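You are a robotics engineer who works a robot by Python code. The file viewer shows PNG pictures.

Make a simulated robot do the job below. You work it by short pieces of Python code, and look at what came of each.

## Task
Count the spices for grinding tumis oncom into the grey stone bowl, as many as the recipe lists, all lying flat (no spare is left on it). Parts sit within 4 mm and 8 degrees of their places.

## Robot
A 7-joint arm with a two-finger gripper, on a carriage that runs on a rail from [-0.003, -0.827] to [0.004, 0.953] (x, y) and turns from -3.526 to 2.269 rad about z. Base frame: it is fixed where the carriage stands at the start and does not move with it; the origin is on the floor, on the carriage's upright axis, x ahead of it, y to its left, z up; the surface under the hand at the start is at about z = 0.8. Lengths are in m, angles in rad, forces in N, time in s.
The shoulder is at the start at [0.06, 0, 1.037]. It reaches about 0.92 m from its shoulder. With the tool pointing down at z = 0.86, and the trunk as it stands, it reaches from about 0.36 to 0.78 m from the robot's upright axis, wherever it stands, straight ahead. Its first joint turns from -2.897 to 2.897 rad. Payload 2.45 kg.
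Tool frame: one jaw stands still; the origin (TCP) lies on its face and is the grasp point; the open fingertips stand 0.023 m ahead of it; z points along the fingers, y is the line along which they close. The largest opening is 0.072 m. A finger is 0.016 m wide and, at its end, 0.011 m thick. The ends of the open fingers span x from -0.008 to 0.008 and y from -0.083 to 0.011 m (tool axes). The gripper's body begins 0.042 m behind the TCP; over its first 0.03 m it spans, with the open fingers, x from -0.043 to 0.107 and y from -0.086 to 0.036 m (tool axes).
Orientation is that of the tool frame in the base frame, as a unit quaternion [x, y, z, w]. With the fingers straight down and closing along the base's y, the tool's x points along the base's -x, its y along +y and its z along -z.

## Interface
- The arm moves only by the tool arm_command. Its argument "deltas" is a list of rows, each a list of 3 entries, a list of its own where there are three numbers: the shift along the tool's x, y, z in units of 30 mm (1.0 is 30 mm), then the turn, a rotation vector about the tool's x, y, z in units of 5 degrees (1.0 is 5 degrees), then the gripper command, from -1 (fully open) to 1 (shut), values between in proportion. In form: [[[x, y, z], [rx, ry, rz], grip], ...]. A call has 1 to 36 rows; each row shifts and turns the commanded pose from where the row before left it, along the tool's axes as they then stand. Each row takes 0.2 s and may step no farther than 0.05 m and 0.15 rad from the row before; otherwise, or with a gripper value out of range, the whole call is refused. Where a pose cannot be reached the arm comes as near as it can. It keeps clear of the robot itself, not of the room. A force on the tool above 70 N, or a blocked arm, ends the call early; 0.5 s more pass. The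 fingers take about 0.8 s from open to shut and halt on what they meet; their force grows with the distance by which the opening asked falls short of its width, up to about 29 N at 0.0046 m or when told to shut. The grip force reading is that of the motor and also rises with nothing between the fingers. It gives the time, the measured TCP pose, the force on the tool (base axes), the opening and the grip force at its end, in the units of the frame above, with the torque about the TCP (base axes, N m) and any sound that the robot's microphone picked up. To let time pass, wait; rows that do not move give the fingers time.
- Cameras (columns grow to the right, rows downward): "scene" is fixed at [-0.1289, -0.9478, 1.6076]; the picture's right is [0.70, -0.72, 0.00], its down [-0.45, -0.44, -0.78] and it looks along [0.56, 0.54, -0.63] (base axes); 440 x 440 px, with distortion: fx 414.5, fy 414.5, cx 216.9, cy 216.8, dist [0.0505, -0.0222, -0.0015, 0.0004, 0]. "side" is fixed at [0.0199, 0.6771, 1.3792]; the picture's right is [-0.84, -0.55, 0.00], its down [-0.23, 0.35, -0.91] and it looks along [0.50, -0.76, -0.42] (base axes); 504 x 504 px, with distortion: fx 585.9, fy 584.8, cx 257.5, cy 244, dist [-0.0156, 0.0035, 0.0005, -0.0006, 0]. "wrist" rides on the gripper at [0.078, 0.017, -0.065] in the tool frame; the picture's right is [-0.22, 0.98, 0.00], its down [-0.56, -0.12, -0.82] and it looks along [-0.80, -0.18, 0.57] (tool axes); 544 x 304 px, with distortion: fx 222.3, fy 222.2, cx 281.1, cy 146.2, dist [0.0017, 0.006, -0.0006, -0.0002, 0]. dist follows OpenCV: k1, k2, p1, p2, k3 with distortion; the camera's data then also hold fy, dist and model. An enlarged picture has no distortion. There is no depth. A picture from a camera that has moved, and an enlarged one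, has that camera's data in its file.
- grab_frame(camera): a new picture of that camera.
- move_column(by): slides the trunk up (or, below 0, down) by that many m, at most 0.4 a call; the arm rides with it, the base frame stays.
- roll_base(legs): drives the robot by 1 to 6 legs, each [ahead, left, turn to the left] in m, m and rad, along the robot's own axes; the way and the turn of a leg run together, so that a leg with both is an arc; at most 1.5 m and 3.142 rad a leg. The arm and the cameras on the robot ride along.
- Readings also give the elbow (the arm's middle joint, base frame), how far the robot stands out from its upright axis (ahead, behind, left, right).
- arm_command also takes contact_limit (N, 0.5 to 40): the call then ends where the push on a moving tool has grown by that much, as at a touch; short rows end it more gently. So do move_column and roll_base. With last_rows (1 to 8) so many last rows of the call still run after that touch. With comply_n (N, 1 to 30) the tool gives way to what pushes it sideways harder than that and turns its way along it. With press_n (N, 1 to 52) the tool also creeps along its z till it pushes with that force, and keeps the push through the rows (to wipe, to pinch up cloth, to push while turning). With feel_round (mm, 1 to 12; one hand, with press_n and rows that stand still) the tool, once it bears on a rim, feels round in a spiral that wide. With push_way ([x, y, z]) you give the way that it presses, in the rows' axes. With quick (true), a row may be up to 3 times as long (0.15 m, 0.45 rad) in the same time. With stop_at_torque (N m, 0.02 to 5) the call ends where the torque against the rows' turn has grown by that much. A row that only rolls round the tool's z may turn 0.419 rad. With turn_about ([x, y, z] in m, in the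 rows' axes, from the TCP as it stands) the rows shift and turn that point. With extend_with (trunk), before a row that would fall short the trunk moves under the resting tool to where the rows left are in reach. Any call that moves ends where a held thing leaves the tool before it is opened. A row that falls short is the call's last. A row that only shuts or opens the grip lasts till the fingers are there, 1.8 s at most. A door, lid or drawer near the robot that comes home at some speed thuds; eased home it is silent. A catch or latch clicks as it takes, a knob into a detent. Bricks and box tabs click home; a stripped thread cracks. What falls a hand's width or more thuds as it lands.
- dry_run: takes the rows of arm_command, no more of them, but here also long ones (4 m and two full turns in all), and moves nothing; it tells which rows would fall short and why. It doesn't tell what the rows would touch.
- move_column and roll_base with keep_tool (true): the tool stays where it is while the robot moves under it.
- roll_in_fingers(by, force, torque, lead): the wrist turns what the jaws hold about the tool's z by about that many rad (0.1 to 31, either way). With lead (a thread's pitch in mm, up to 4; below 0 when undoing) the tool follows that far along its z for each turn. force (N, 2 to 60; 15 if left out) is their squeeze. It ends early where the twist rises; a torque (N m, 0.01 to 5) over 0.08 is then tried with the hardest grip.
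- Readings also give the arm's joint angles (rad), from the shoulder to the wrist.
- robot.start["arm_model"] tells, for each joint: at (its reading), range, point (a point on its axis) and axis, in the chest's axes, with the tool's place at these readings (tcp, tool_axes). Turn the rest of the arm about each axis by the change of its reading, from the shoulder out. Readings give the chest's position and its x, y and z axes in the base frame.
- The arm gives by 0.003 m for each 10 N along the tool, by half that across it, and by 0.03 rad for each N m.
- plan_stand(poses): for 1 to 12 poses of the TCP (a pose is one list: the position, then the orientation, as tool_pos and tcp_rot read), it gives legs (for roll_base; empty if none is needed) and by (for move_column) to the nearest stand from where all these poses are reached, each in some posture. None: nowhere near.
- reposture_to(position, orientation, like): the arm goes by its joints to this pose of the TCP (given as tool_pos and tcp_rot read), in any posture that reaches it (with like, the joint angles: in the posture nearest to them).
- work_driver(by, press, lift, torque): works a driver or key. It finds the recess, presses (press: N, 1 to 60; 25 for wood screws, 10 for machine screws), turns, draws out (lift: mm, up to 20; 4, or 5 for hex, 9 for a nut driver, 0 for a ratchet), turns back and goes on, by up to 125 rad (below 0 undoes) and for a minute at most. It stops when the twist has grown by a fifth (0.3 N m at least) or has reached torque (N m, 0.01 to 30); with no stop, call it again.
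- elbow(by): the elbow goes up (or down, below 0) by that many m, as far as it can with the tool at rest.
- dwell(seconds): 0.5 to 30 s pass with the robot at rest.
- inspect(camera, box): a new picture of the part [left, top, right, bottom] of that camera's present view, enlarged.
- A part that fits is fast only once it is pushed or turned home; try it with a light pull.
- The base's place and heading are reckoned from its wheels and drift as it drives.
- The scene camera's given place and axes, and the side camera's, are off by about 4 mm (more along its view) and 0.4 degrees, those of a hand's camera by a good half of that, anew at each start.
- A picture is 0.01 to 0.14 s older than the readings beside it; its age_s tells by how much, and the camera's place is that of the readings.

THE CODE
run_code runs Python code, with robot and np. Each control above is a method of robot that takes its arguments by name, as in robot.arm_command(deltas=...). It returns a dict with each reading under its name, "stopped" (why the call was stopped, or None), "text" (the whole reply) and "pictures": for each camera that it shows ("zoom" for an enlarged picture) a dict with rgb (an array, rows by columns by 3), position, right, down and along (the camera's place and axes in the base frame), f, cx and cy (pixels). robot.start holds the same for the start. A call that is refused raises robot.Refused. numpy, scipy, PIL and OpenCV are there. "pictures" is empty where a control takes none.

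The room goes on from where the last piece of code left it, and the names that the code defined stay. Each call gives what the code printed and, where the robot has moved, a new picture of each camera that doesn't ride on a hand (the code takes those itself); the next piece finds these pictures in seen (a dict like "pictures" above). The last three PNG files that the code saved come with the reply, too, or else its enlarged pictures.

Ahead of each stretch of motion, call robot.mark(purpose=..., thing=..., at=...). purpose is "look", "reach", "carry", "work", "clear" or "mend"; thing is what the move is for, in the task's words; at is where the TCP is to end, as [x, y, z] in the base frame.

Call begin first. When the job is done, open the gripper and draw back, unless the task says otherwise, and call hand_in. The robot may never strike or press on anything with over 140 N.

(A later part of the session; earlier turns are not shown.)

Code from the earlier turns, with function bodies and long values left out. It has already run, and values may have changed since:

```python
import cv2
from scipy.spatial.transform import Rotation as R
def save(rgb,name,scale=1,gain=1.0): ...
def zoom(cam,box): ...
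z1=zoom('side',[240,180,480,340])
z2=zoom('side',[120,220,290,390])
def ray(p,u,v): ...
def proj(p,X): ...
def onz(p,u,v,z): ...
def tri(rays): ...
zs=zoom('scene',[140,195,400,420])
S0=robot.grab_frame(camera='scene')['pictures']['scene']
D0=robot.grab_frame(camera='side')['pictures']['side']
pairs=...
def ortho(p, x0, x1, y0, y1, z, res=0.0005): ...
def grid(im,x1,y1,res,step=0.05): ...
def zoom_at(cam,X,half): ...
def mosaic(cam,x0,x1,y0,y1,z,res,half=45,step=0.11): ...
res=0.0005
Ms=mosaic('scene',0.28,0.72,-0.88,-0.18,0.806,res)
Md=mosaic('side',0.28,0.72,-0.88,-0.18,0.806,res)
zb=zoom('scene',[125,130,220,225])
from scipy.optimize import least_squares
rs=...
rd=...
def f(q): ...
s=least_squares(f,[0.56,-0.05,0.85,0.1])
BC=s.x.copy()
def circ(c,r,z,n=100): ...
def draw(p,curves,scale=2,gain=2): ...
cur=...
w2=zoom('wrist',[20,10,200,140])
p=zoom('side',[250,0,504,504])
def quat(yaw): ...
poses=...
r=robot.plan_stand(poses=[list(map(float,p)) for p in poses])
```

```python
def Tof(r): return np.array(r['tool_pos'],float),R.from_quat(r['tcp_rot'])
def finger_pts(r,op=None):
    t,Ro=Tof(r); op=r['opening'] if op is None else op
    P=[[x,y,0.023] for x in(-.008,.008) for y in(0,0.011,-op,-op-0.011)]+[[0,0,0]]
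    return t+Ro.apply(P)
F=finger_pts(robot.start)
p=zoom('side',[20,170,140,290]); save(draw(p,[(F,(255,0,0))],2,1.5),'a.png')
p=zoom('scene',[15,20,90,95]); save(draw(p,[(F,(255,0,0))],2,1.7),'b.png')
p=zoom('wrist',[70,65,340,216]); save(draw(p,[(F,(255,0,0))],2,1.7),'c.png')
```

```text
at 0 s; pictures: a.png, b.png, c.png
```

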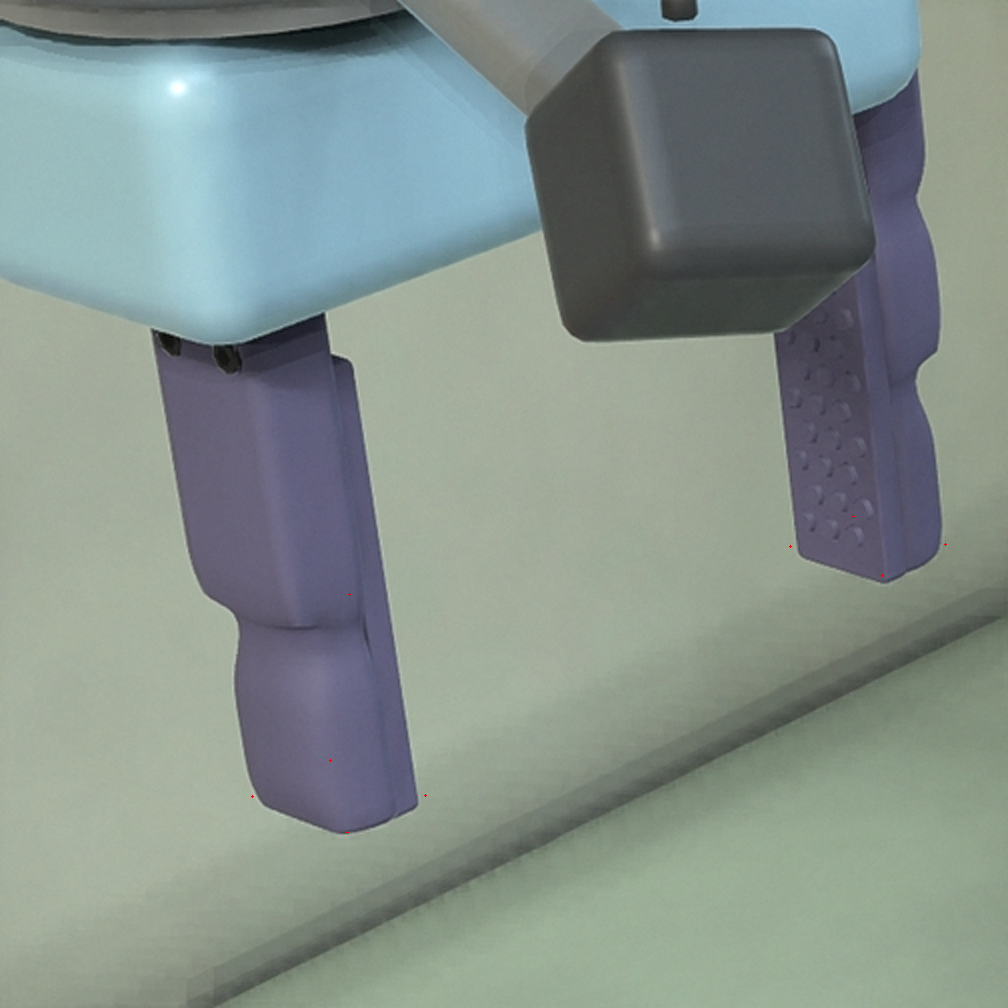

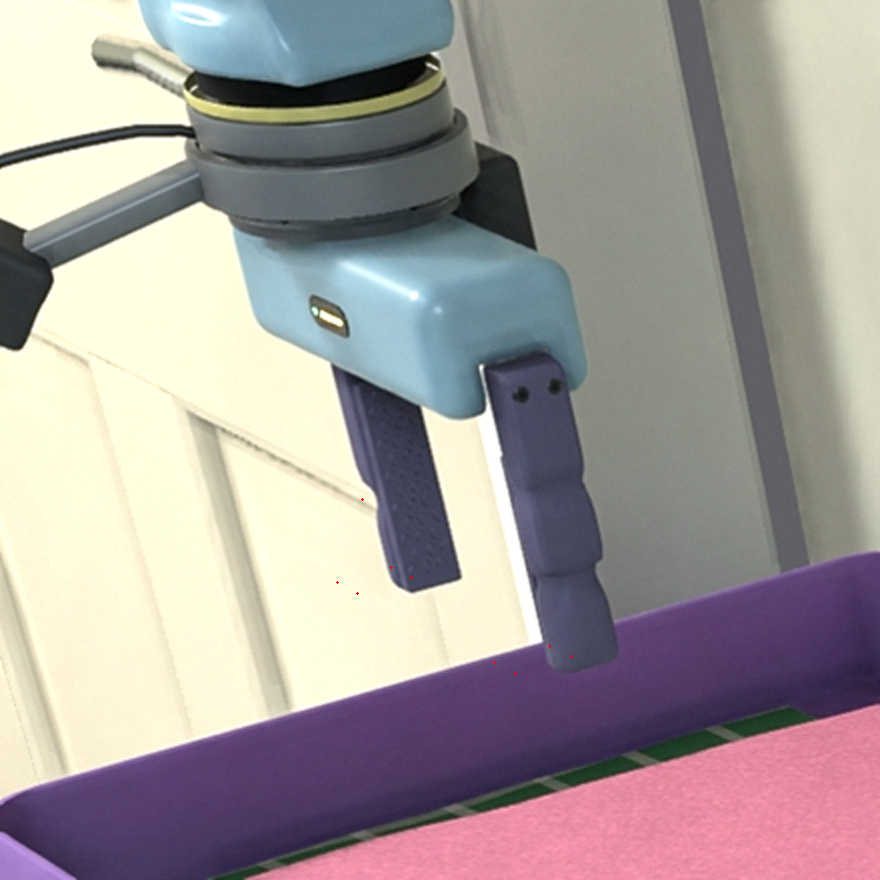

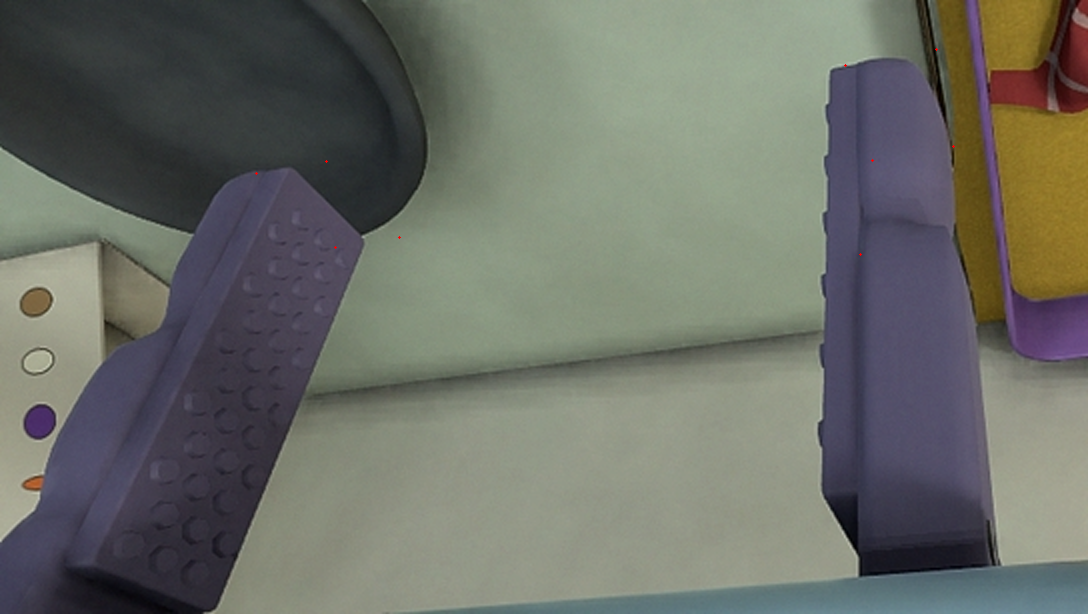

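```python
W0=robot.start
Wz0=[zoom('wrist',[0,50,100,106]),zoom('wrist',[0,90,100,146]),zoom('wrist',[20,20,190,115]),zoom('wrist',[20,40,190,135])]
Fz=[zoom('wrist',[100,90,191,141]),zoom('wrist',[250,65,341,116])]
Fs_side=zoom('side',[20,170,140,290]); Fs_scene=zoom('scene',[15,20,90,95])
robot.mark(purpose='reach',thing='curly red chilli',at=[0.563,-0.335,0.825])
r=robot.roll_base(legs=[[0,-0.325,0]]); print(r['text']); last=r
w=robot.grab_frame(camera='wrist')['pictures']['wrist']; save(w['rgb'],'a.png',2,1.5)
```

```text
time_s: 2.3
tool_pos: [0.4467, 0.035, 1.1496]
tcp_rot: [-0.001, 1.0, 0.0, 0.0]
contact_force: [0.5, 0.2, 0.5]
moment: [0.02, 0.02, -0.01]
opening: 0.0719
grip_force: 0.0
joint angles: [-1.011, 0.464, -0.398, 1.419, -0.271, 1.541, 0.148]
elbow: [0.188, -0.1544, 1.3808]
trunk travel left (down, up): [-0.52, 0.07]
robot x, y, heading: [-0.0011, -0.3266, -0.002]
stands out: [0.497, 0.228, 1.49, 0.711]
chest position: [-0.0014, -0.3274, 1.0369]
chest axes: [[1.0, 0.0, 0.0], [0.0, 1.0, -0.0001], [0.0, 0.0001, 1.0]]
at 2 s; pictures: scene, side, a.png
```

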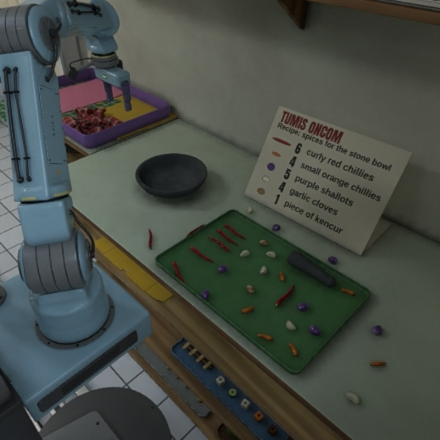

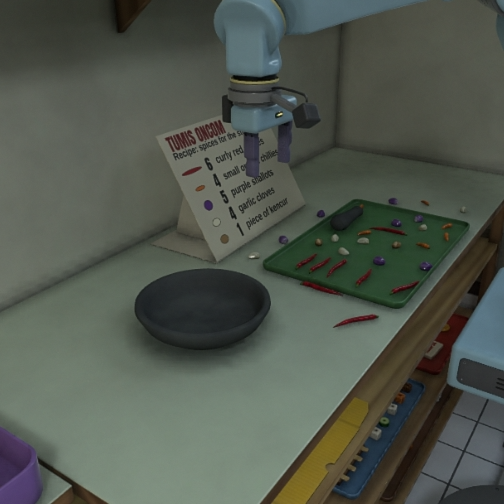

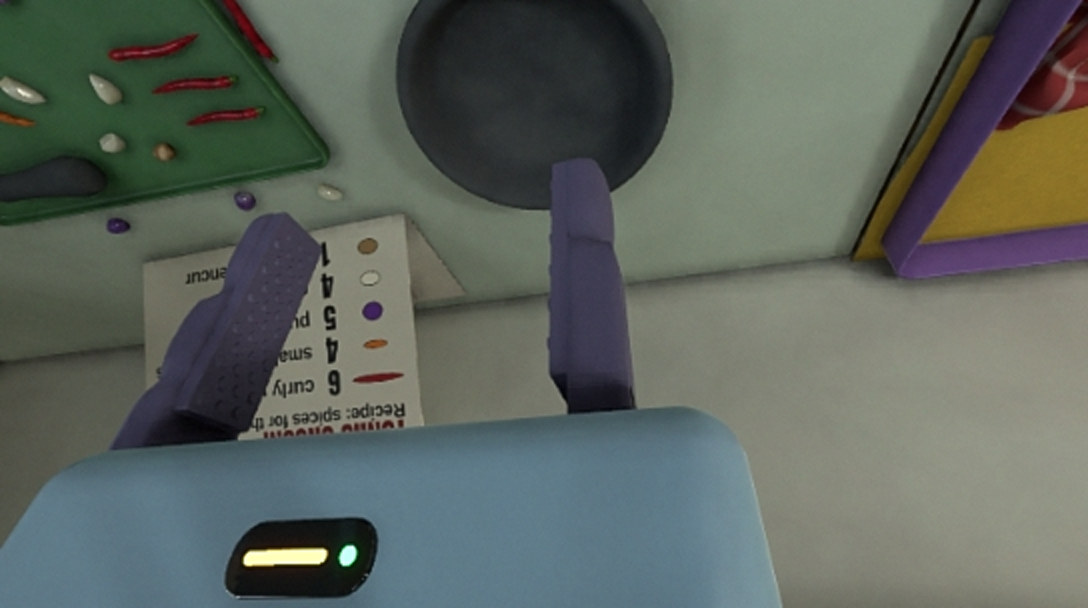

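```python
W1=last
w1b=zoom('wrist',[165,0,370,115]); 
cur=[(circ(BC,BC[3],BC[2]),(255,0,0)),(circ(BC,0.075,0.82),(0,255,255))]
a=w1b['rgb'].astype(float); a=np.clip((a-25)*5,0,255).astype(np.uint8)
save(draw({**w1b,'rgb':a},cur,2,1),'a.png')
w1p=zoom('wrist',[0,0,215,120]); save(w1p['rgb'],'b.png',2,1.5)
F=finger_pts(W1)
Fs1_side=zoom('side',[225,110,309,194]); Fs1_scene=zoom('scene',[85,50,160,125])
A=draw(Fs1_side,[(F,(255,0,0))],1.746,1.5);B=draw(Fs1_scene,[(F,(255,0,0))],2,1.8)
save(np.hstack([A[:880,:880],B]),'c.png')
```

```text
at 2 s; pictures: a.png, b.png, c.png
```

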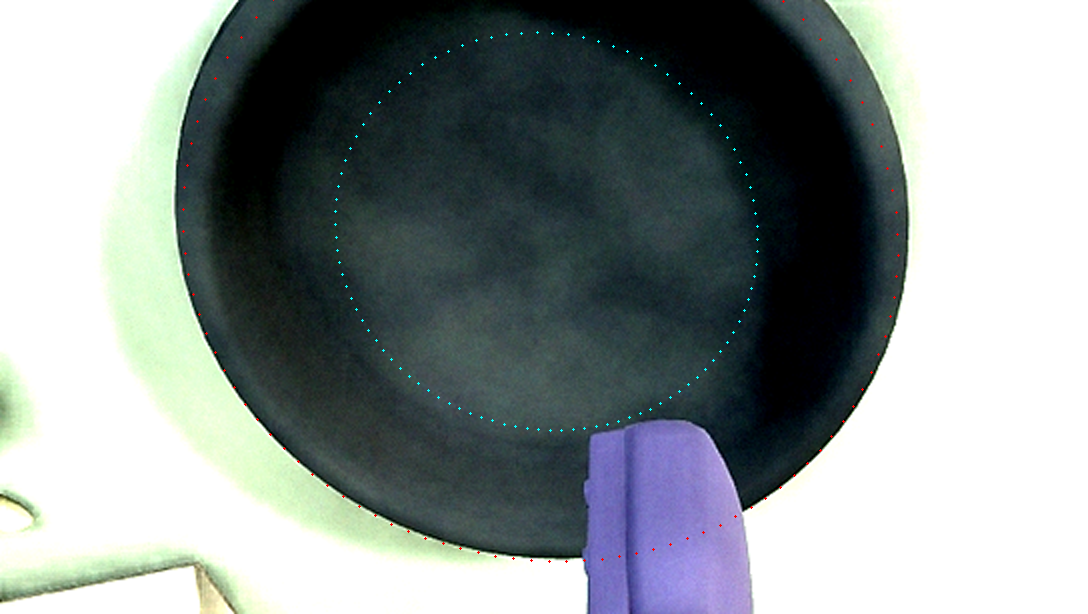

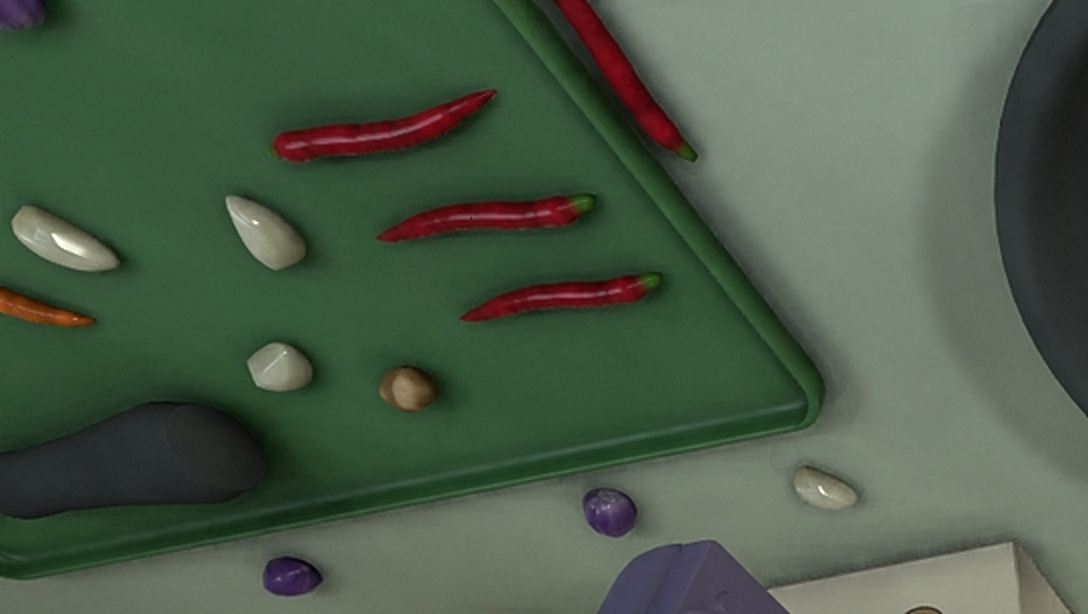

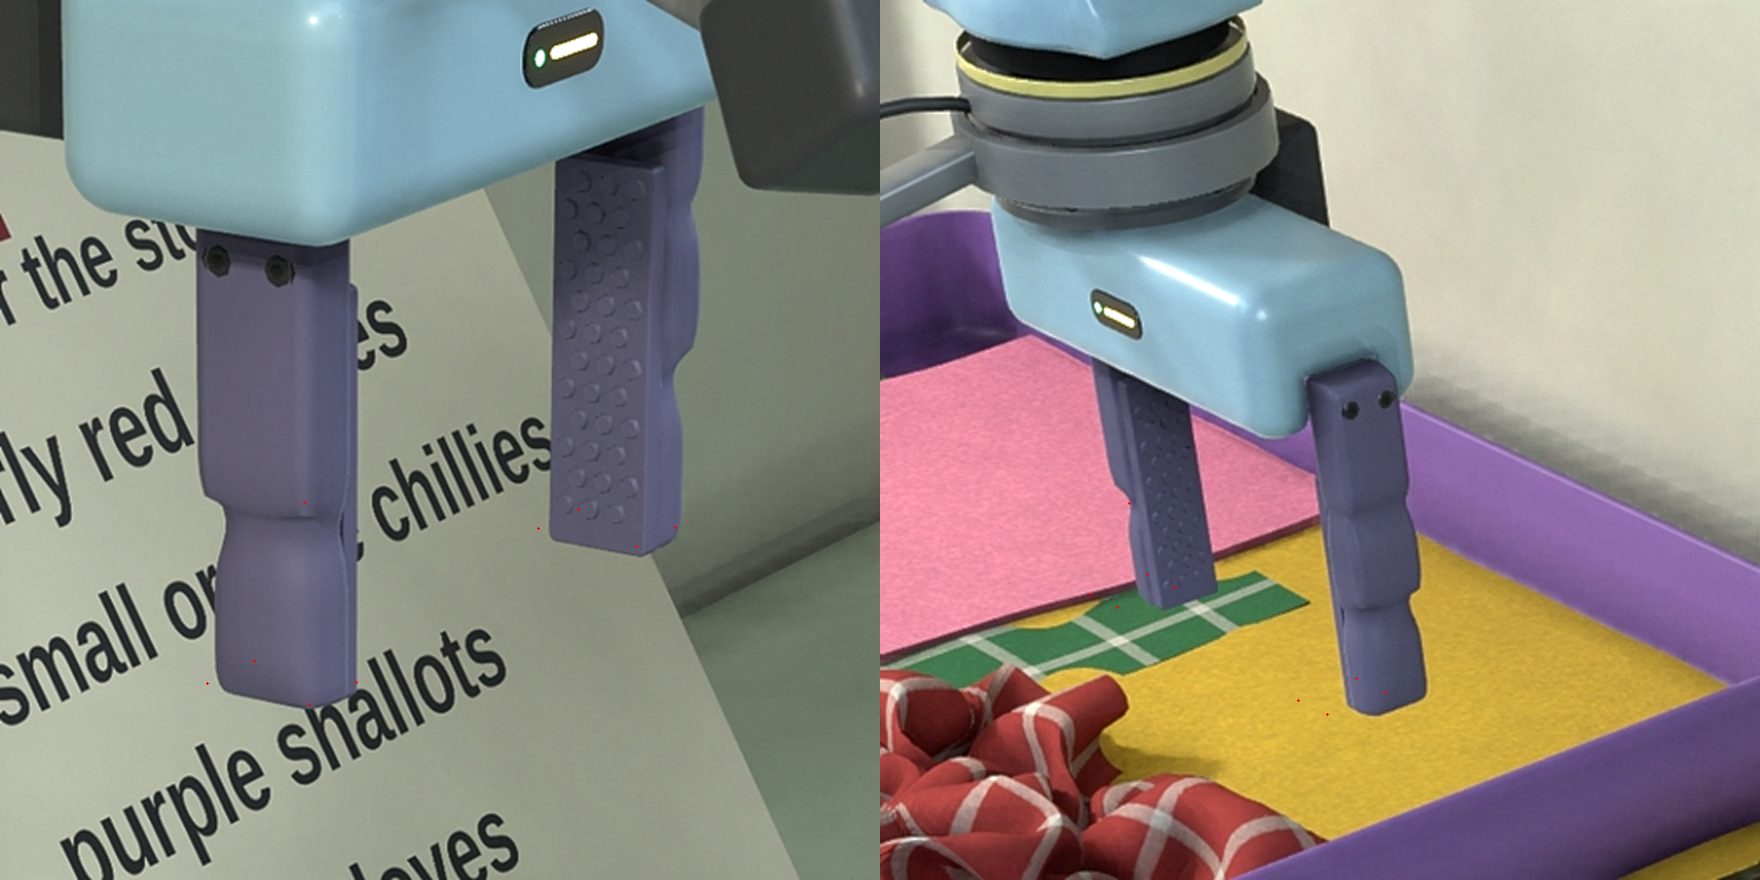

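```python
def Rof(yaw): return R.from_euler('z',yaw)*R.from_quat([0,1,0,0])
def gof(op): return float(np.clip(1-op/0.036,-1,1))
def yawof(r):
    m=R.from_quat(r['tcp_rot']).as_matrix(); return np.arctan2(-m[1,0],-m[0,0])
CMD={'p':np.array([0.4467,0.035,1.150]),'R':R.from_quat(last['tcp_rot']),'op':0.072,'yaw':0.0}
def rows_for(poses):
    p,Rc=CMD['p'].copy(),CMD['R']; rows=[]
    for q,yaw,op in poses:
        Rn=Rof(yaw)
        d=Rc.inv().apply(np.array(q)-p)/0.03; rv=(Rc.inv()*Rn).as_rotvec()/np.radians(5)
        rows.append([[float(x) for x in d],[float(x) for x in rv],gof(op)]); p=np.array(q,float);Rc=Rn
    return rows
def run(poses,show=True,**kw):
    global last
    r=robot.arm_command(deltas=rows_for(poses),**kw); last=r
    q,yaw,op=poses[-1]; CMD.update(p=np.array(q,float),R=Rof(yaw),op=op,yaw=yaw)
    err=np.array(r['tool_pos'])-CMD['p']; er=(R.from_quat(r['tcp_rot'])*CMD['R'].inv()).as_rotvec()
    if show: print('t',r['time_s'],'pos',r['tool_pos'],'err mm',(err*1e3).round(1),'rot',er.round(3),'F',r['contact_force'],'op',r['opening'],'gf',r['grip_force'],'stop',r['stopped'], [l for l in r['text'].split('\n') if 'sound' in l.lower() or 'short' in l.lower()])
    return r
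def smooth(s): s=np.clip(s,0,1); return s*s*(3-2*s)
def bez(ctrl,n=400):
    from math import comb
    t=np.linspace(0,1,n)[:,None]; m=len(ctrl)-1
    return sum(comb(m,i)*t**i*(1-t)**(m-i)*np.array(c,float) for i,c in enumerate(ctrl))
def sample(P,Y,O,vmax=0.047,wmax=0.14,v0=0.012,v1=0.008,acc=0.014):
    # dense path -> rows, eased at both ends
    ds=np.maximum(np.linalg.norm(np.diff(P,axis=0),axis=1),np.abs(np.diff(Y))*vmax/wmax)+1e-9
    s=np.r_[0,np.cumsum(ds)]; sm=(s[1:]+s[:-1])/2
    v=np.minimum(vmax,np.minimum(np.sqrt(v0**2+2*acc*sm),np.sqrt(v1**2+2*acc*(s[-1]-sm))))
    T=np.r_[0,np.cumsum(ds/v)]; n=max(1,int(np.ceil(T[-1]))); out=[]
    for k in range(1,n+1):
        t=T[-1]*k/n
        out.append((np.array([np.interp(t,T,P[:,i]) for i in range(3)]),float(np.interp(t,T,Y)),float(np.interp(t,T,O))))
    return out
def line(q,yaw=None,op=None,**kw):
    yaw=CMD['yaw'] if yaw is None else yaw; op=CMD['op'] if op is None else op
    t=np.linspace(0,1,200)
    return sample(CMD['p']+(np.array(q)-CMD['p'])*t[:,None],CMD['yaw']+(yaw-CMD['yaw'])*t,np.full(200,op),**kw)
ps=line([0.535,-0.262,0.955],-np.pi/2,0.021)
print(len(ps)); print(robot.dry_run(deltas=rows_for(ps+[([0.565,-0.335,0.825],-np.pi/2,0.021)]))['text'])
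r=run(ps); print(r['text']); W2=r
w=robot.grab_frame(camera='wrist')['pictures']['wrist']; save(w['rgb'],'a.png',2,1.5)
```

```text
14
every row is in reach
t 5.6 pos [0.5342, -0.2635, 0.9559] err mm [-0.8 -1.5  0.9] rot [ 0.003  0.003 -0.001] F [0.1, 0.2, 0.4] op 0.0207 gf 0.0 stop None []
time_s: 5.6
tool_pos: [0.5342, -0.2635, 0.9559]
tcp_rot: [0.708, 0.707, 0.0, -0.002]
contact_force: [0.1, 0.2, 0.4]
moment: [0.03, -0.01, -0.02]
opening: 0.0207
grip_force: 0.0
joint angles: [-0.654, 0.668, -0.738, 1.902, 0.363, 0.951, 0.906]
elbow: [0.2934, -0.1816, 1.3331]
joints allow a turn about the tool's z of: [3.665, -5.061]
trunk travel left (down, up): [-0.52, 0.07]
robot x, y, heading: [0.0016, -0.3283, 0.001]
stands out: [0.6, 0.228, 1.491, 0.71]
chest position: [-0.0005, -0.3271, 1.0361]
chest axes: [[1.0, 0.0, -0.0001], [0.0, 1.0, 0.0], [0.0001, 0.0, 1.0]]
at 6 s; pictures: scene, side, a.png
```

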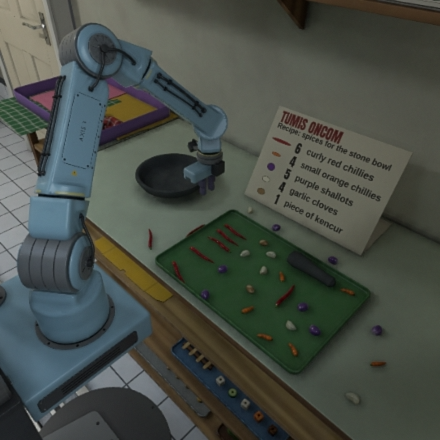

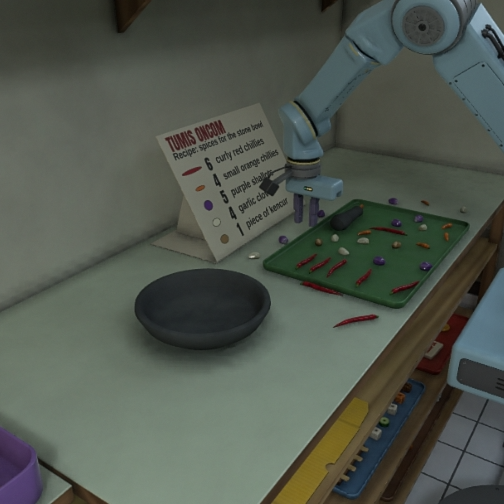

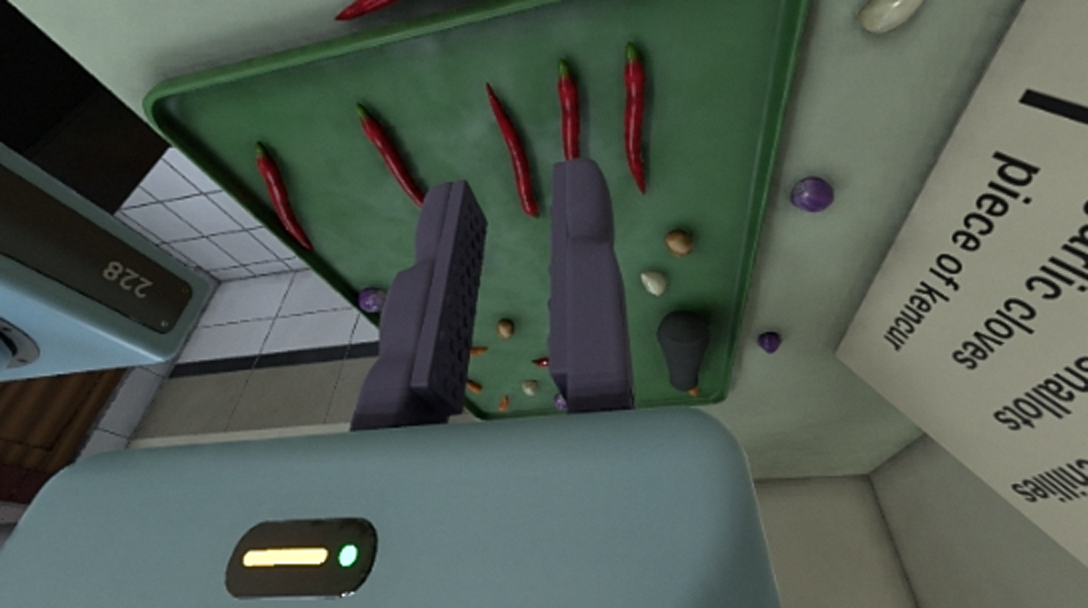

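```python
w2a=zoom('wrist',[160,10,375,130]); save(w2a['rgb'],'a.png',3,1.7)
w2b=zoom('wrist',[290,85,440,200]); save(w2b['rgb'],'b.png',2,1.7)
F=finger_pts(W2)
Fs2_side=zoom_at('side',F.mean(0),42); Fs2_scene=zoom_at('scene',F.mean(0),37)
A=draw(Fs2_side,[(F,(255,0,0))],2,1.8);B=draw(Fs2_scene,[(F,(255,0,0))],2,2.2)
save(np.hstack([A[200:800,200:800],B[140:740,140:740]]),'c.png')
w2full=w
```

```text
at 6 s; pictures: a.png, b.png, c.png
```

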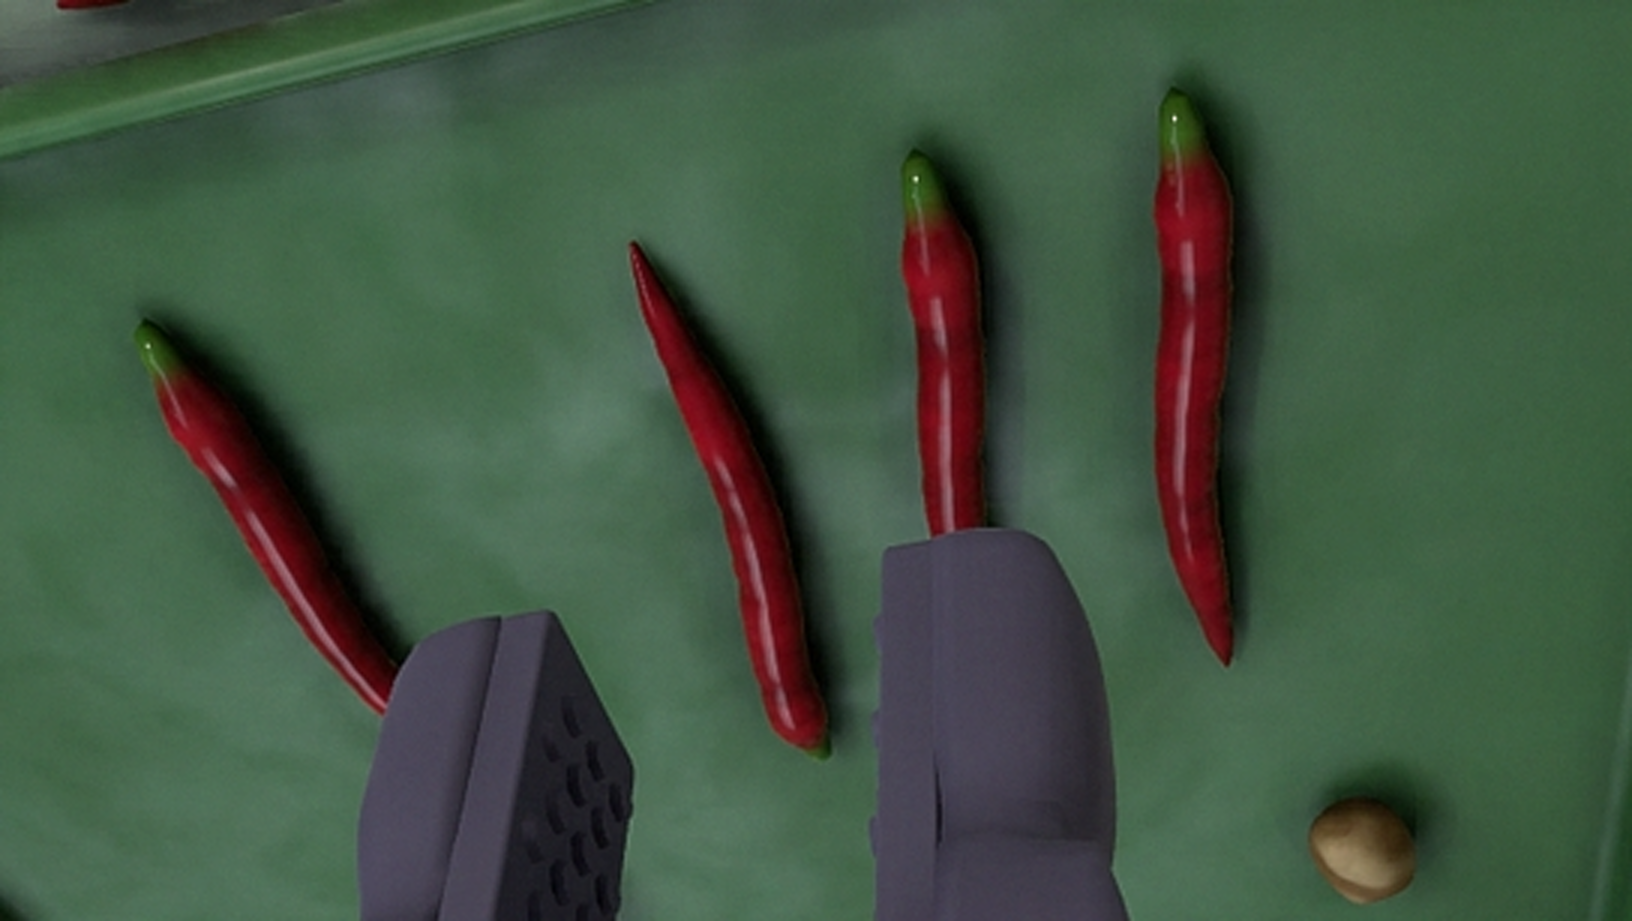

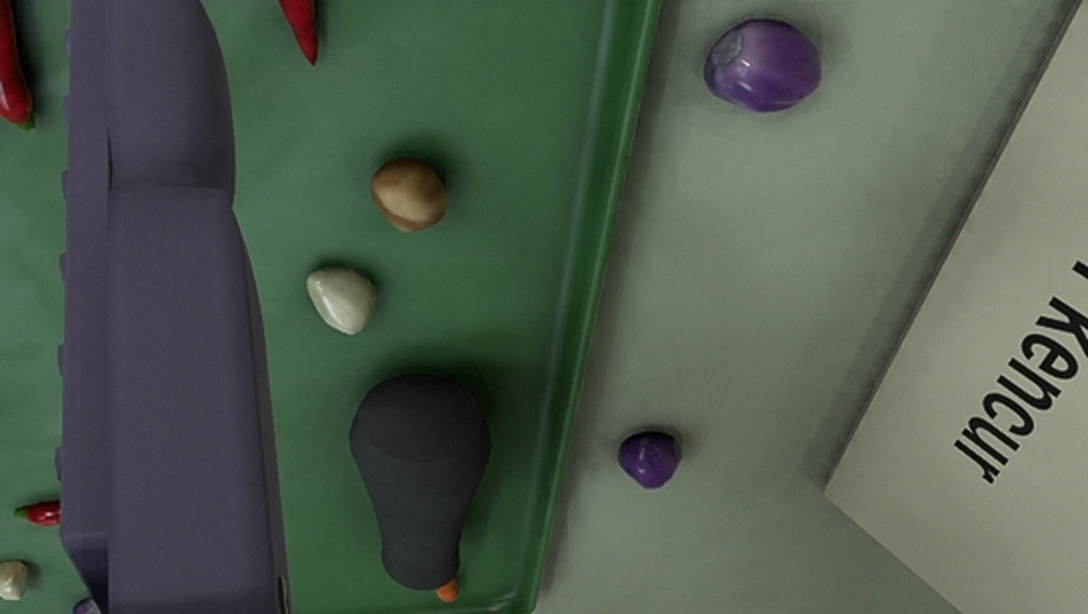

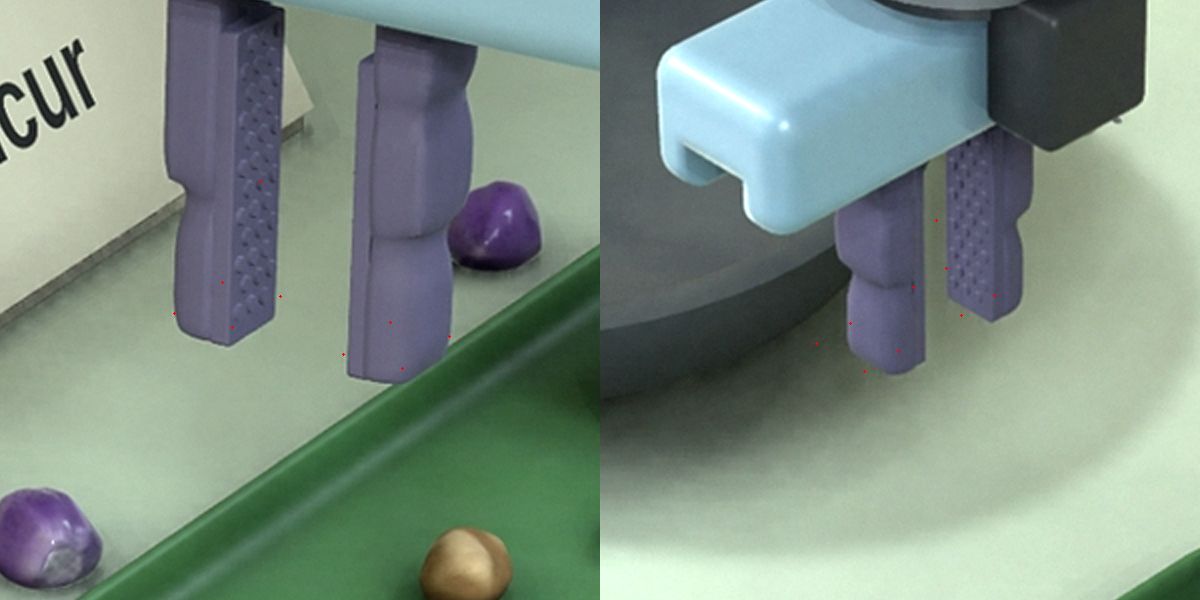

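```python
def px(p,u,v,s): return (p,(u+.5)/s-.5,(v+.5)/s-.5)
def mos(cam,c,r):
    p=S0 if cam=='scene' else D0
    u,v=proj(p,[0.72-0.0005*r,-0.18-0.0005*c,0.806])[0]; return (p,u,v)
OBS=[] # (cam, shot, pic,u,v, point, sigma(rad))
def add(cam,shot,t,name,sig): OBS.append((cam,shot,*t,name,sig))
for k,(c,r_) in dict(R1s=(239,314),R1t=(431,319),R2s=(239,379),R2t=(431,390),R3t=(249,457),R3s=(438,457),R4s=(235,592),R4t=(428,580),R6t=(825,401),R6s=(847,587),R7s=(101,753),G6=(265,96),P7=(482,113),P6=(870,114),K1=(514,268),G2=(606,312),G1=(497,407),G3=(652,438),P1=(488,579),K2=(684,583),P3=(938,490),P4=(1055,564),G4=(961,621),P5=(1255,364),G5=(1339,722)).items(): add('scene',None,mos('scene',c,r_),k,0.0006)
for k,(u,v) in dict(R1s=(235,543),R1t=(322,477),R2s=(291,559),R2t=(381,493),R3t=(363,577),R4s=(489,617),R4t=(549,540),R6t=(542,372),R6s=(702,398),R7s=(582,742),R8s=(251,603),C2=(273,272),**{k:a for k,(a,b) in pairs.items() if k!='P2'}).items(): add('side',None,px(z1,u,v,2),k,0.0006)
add('side',None,px(z2,572,250,2),'C1',0.001)
add('scene',None,px(zs,444,70,2.5),'C1',0.0015); add('scene',None,px(zs,937,330,2.5),'C2',0.0015)
for k,(u,v) in dict(R3t=(496,91),R3s=(269,154),R2t=(376,239),R2s=(596,198),R1t=(460,319),R1s=(662,276),R8s=(696,160),K1=(408,388),G2=(281,366),G1=(267,233),G3=(65,238),P7=(610,512),P6=(292,576),G6=(825,487),C1=(1014,541)).items(): add('wrist',1,px(w1p,u,v,2),k,0.0015)
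for k,(u,v) in dict(R4s=(143,320),R3t=(632,241),R3s=(826,757),R2s=(915,151),R1s=(1175,88),R1t=(1228,666),K1=(1362,849)).items(): add('wrist',2,px(w2a,u,v,3),k,0.002)
for k,(u,v) in dict(P7=(763,65),G2=(342,299),P6=(650,459),R6s=(15,513),C2=(826,485)).items(): add('wrist',2,px(w2b,u,v,2),k,0.002)
for k,(u,v) in dict(K2=(505,328),G4=(529.5,387.5)).items(): add('wrist',2,px(w2full,u,v,2),k,0.003)
add('wrist',0,px(w2 if False else w2,100,517,2),'P7',0.002) if False else None
SHOT={0:W0,1:W1,2:W2}
# finger corners: (sign x, moving?)
FO=[('side',0,px(Fs_side,799,556,2),(-1,1),.0008),('side',0,px(Fs_side,887,583,2),(1,1),.0008),('side',0,px(Fs_side,418,803,2),(1,0),.0008),
('scene',0,px(Fs_scene,411,591,2),(1,0),.0005),('scene',0,px(Fs_scene,461,579,2),(-1,0),.0005),
('side',1,px(Fs1_side,550,540,1.746),(-1,1),.0006),('side',1,px(Fs1_side,641,556,1.746),(1,1),.0006),('side',1,px(Fs1_side,356,692,1.746),(1,0),.0006),
('scene',1,px(Fs1_scene,285,610,2),(1,0),.0005),('scene',1,px(Fs1_scene,337,593,2),(-1,0),.0005),
('side',2,px(Fs2_side,429,546,2),(1,0),.0005),('side',2,px(Fs2_side,475,516,2),(-1,0),.0005),('side',2,px(Fs2_side,547,575,2),(1,1),.0005),
('scene',2,px(Fs2_scene,993-600+140,322+140,2),(-1,0),.0005),('scene',2,px(Fs2_scene,947-600+140,295+140,2),(1,0),.0005),('scene',2,px(Fs2_scene,925-600+140,363+140,2),(-1,1),.0005),
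('wrist',2,px(w2a,883,547,3),(1,0),.002),('wrist',2,px(w2a,552,610,3),(1,1),.002),('wrist',2,px(w2a,634,770,3),(-1,1),.002),
('wrist',1,px(w1b,590,434,2),(1,0),.002),('wrist',1,px(w1p,713,540,2),(1,1),.002)]
def camray_local(p,u,v):
    o,d=ray(p,u,v); return np.array([d@p['right'],d@p['down'],d@p['along']])
def axes(p): return np.array([p['right'],p['down'],p['along']]).T
t_,R_=Tof(W2); print(R_.inv().apply(w2a['position']-t_), R_.inv().as_matrix()@axes(w2a))
t_,R_=Tof(W1); print(R_.inv().apply(w1p['position']-t_), R_.inv().as_matrix()@axes(w1p))
t_,R_=Tof(W0); p_=W0['pictures']['wrist']; print(R_.inv().apply(p_['position']-t_), R_.inv().as_matrix()@axes(p_))
```

```text
[ 0.0782062   0.01750836 -0.06402912] [[-0.21832907 -0.55955968 -0.79947841]
 [ 0.97591779 -0.12412227 -0.17954863]
 [ 0.00122255 -0.8194361   0.57315409]]
[ 0.07746605  0.01705497 -0.0658    ] [[-0.21895196 -0.55915188 -0.7997416 ]
 [ 0.97576405 -0.12461855 -0.17999984]
 [ 0.0011     -0.8197      0.5728    ]]
[ 0.07666785  0.01615337 -0.0653    ] [[-0.22055116 -0.55934988 -0.799039  ]
 [ 0.97536085 -0.12561895 -0.18129844]
 [ 0.001      -0.8194      0.5732    ]]
at 6 s; pictures: none, as the robot has not moved
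```

```python
CT=np.array([0.0778,0.017,-0.0652])
CR=R.from_matrix(np.array([[-0.2190,-0.5594,-0.7994],[0.9757,-0.1246,-0.1800],[0.0,-0.8194,0.5732]]))
print(CR.as_matrix().round(4))
def tool_from_cam(p):
    Rt=R.from_matrix(axes(p))*CR.inv(); return np.array(p['position'])-Rt.apply(CT),Rt
SP={0:tool_from_cam(W0['pictures']['wrist']),1:tool_from_cam(w1p),2:tool_from_cam(w2a)}
for k in SP: print(k,SP[k][0].round(4),SP[k][1].as_quat().round(4))
SOP={0:.0719,1:.0719,2:.0208}
def setup():
    global names,LO,LF,shots
    names=sorted({o[5] for o in OBS}); shots=sorted(SP)
    LO=[(c,s,camray_local(p,u,v),n,sg) for c,s,p,u,v,n,sg in OBS]
    LF=[(c,s,camray_local(*t),k,sg) for c,s,t,k,sg in FO]
def unpack(x):
    cams={}
    for i,(c,p) in enumerate((('scene',S0),('side',D0))):
        cams[c]=(p['position']+x[6*i:6*i+3],R.from_rotvec(x[6*i+3:6*i+6]).as_matrix()@axes(p))
    wt=CT+x[12:15]; wR=(R.from_rotvec(x[15:18])*CR).as_matrix(); tools={}
    for j,s in enumerate(shots):
        y=x[21+6*j:27+6*j]; t=SP[s][0]+y[:3]; M=(R.from_rotvec(y[3:])*SP[s][1]).as_matrix(); tools[s]=(t,M); cams[('wrist',s)]=(t+M@wt,M@wR)
    o=21+6*len(shots)
    return cams,tools,{n:x[o+3*i:o+3*i+3] for i,n in enumerate(names)}
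def resid(x):
    cams,tools,P=unpack(x); out=[]
    def e(c,s,d,X,sg):
        o,M=cams[(c,s) if c=='wrist' else c]; q=M.T@(X-o); q/=np.linalg.norm(q); return (q-d)/sg
    for c,s,d,n,sg in LO: out+=list(e(c,s,d,P[n],sg))
    for c,s,d,(sx,mv),sg in LF:
        t,M=tools[s]; X=t+M@np.array([sx*(0.0078+x[18]),(-SOP[s]-x[19]) if mv else x[19],0.023+x[20]]); out+=list(e(c,s,d,X,sg))
    out+=list(x[0:3]/.004)+list(x[3:6]/.006)+list(x[6:9]/.004)+list(x[9:12]/.006)+list(x[12:15]/.002)+list(x[15:18]/.004)+list(x[18:21]/.0005)
    for j,s in enumerate(shots):
        y=x[21+6*j:27+6*j]; out+=list(y[:3]/(.002 if s==0 else .0006))+list(y[3:]/.0015)
    return np.array(out)
def solve():
    global BX,CAMS,TOOLS,PT
    setup()
    x0=np.zeros(21+6*len(shots)+3*len(names))
    for i,n in enumerate(names):
        x0[21+6*len(shots)+3*i:][:3]=tri([ray(p,u,v) for c,s,p,u,v,m,sg in OBS if m==n])[0]
    s=least_squares(resid,x0,loss='soft_l1',f_scale=1.5,x_scale=0.001); BX=s.x
    CAMS,TOOLS,PT=unpack(BX)
    print('rms',np.sqrt((s.fun**2).mean())); print((BX[:21]*1e3).round(1)); print((BX[21:21+6*len(shots)].reshape(-1,6)*1e3).round(1))
    f=s.fun
    for i,o in enumerate(LO+LF):
        m=np.linalg.norm(f[3*i:3*i+3])
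        if m>2: print('out',o[0],o[1],o[3],round(m,1))
solve()
for n in names: print(n,PT[n].round(4))
```

```text
[[-2.190e-01 -5.594e-01 -7.995e-01]
 [ 9.757e-01 -1.251e-01 -1.797e-01]
 [ 5.000e-04 -8.194e-01  5.732e-01]]
0 [0.4479 0.3602 1.1509] [-2.e-04  1.e+00 -2.e-04 -1.e-04]
1 [0.4471 0.035  1.1502] [-1.e-03  1.e+00 -3.e-04  2.e-04]
2 [ 0.5347 -0.2631  0.9547] [ 7.074e-01  7.068e-01 -2.000e-04 -2.300e-03]
rms 0.3438690519981764
[-3.1 -1.2  1.5 -0.7 -4.3  8.5  1.2 -0.   0.9 -0.6 -0.9 -0.3 -3.2  1.2
  2.  -0.6  0.9  0.4 -0.2  0.7 -0.1]
[[-0.2  1.   0.3  0.2  0.  -0.1]
 [-0.1 -0.3 -0.4  0.1  0.3  0. ]
 [ 0.1  0.2  0.3 -0.1  0.2 -0.3]]
C1 [ 0.724  -0.2318  0.8052]
C2 [ 0.7363 -0.6503  0.8027]
G1 [ 0.5125 -0.4244  0.8096]
G2 [ 0.5608 -0.4785  0.8099]
G3 [ 0.4984 -0.5016  0.8089]
G4 [ 0.4079 -0.6572  0.8089]
G5 [ 0.3613 -0.8464  0.8044]
G6 [ 0.6731 -0.3024  0.8049]
K1 [ 0.5803 -0.4335  0.8116]
K2 [ 0.4238 -0.5198  0.8114]
P1 [ 0.4254 -0.4218  0.811 ]
P3 [ 0.472  -0.646   0.8113]
P4 [ 0.4359 -0.7045  0.8104]
P5 [ 0.5416 -0.8025  0.805 ]
P6 [ 0.6656 -0.6078  0.8059]
P7 [ 0.6635 -0.4126  0.8057]
R1s [ 0.5602 -0.2931  0.8072]
R1t [ 0.5598 -0.3883  0.8059]
R2s [ 0.5279 -0.2935  0.8071]
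R2t [ 0.5245 -0.3885  0.8056]
R3s [ 0.4892 -0.3936  0.8072]
R3t [ 0.4892 -0.2976  0.806 ]
R4s [ 0.4202 -0.293   0.8069]
R4t [ 0.429  -0.3876  0.8048]
R6s [ 0.426  -0.5992  0.8066]
R6t [ 0.5199 -0.5867  0.8055]
R7s [ 0.3419 -0.2212  0.8012]
R8s [ 0.5264 -0.2511  0.8018]
at 6 s; pictures: none, as the robot has not moved
```

```python
def fix(p,cam):
    q=dict(p)
    if cam=='wrist':
        t,Rt=tool_from_cam(p); o=t+Rt.apply(CT+BX[12:15]); M=Rt.as_matrix()@(R.from_rotvec(BX[15:18])*CR).as_matrix()
    else: o,M=CAMS[cam]
    q.update(position=o,right=M[:,0],down=M[:,1],along=M[:,2]); return q
def zoomc(cam,X,half):
    p=fix(S0 if cam=='scene' else D0,cam)
    u,v=proj(p,X)[0]; H,W=p['rgb'].shape[:2]
    l=int(np.clip(u-half,0,W-2*half)); t=int(np.clip(v-half,0,H-2*half))
    return fix(zoom(cam,[l,t,l+2*half,t+2*half]),cam)
rw=[(237,0),(192,100),(175,200),(195,310),(250,412),(345,500),(450,545),(550,557),(780,488),(850,415),(895,320),(908,220),(890,110),(824,0)]
def f(q):
    out=[]
    for p,pts in((fix(zb,'scene'),rs),(fix(z2,'side'),rd),(fix(w1b,'wrist'),rw)):
        for u,v in pts:
            X=onz(p,u/2-.25,v/2-.25,q[2]); out.append(np.hypot(X[0]-q[0],X[1]-q[1])-q[3])
    return out
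s=least_squares(f,[0.6,-0.02,0.85,0.12]); print(s.x,np.round(s.fun*1e3,1)); BC=s.x.copy()
cur=[(circ(BC,BC[3],BC[2]),(255,0,0)),(circ(BC,0.08,0.812),(0,255,0)),(circ(BC,0.08,0.820),(0,255,255))]
def enh(p,lo,g): return {**p,'rgb':np.clip((cv2.GaussianBlur(p['rgb'].astype(np.float32),(0,0),1.2)-lo)*g,0,255).astype(np.uint8)}
save(draw(enh(fix(zb,'scene'),15,6),cur,2,1),'a.png'); save(draw(enh(fix(z2,'side'),20,6),cur,2,1),'b.png'); save(draw(enh(fix(w1b,'wrist'),15,6),cur,2,1),'c.png')
```

```text
[ 0.59384004 -0.0209149   0.85567232  0.11914208] [ 0.5 -0.5 -0.7  1.9  1.8 -0.6 -2.  -1.2  0.1  2.5  2.5  1.6 -1.4 -1.7
 -0.4  0.4  0.3  0.1 -1.1  0.9 -0.1 -1.  -2.8 -1.4  0.3  2.3  1.9  1.
 -1.9 -3.4 -1.5 -0.7  1.  -1.  -0.8 -0.9  0.   1.6  1.  -0.7  0.6  0.1
 -0.2  0.2  1.6  1.8]
at 6 s; pictures: a.png, b.png, c.png
```

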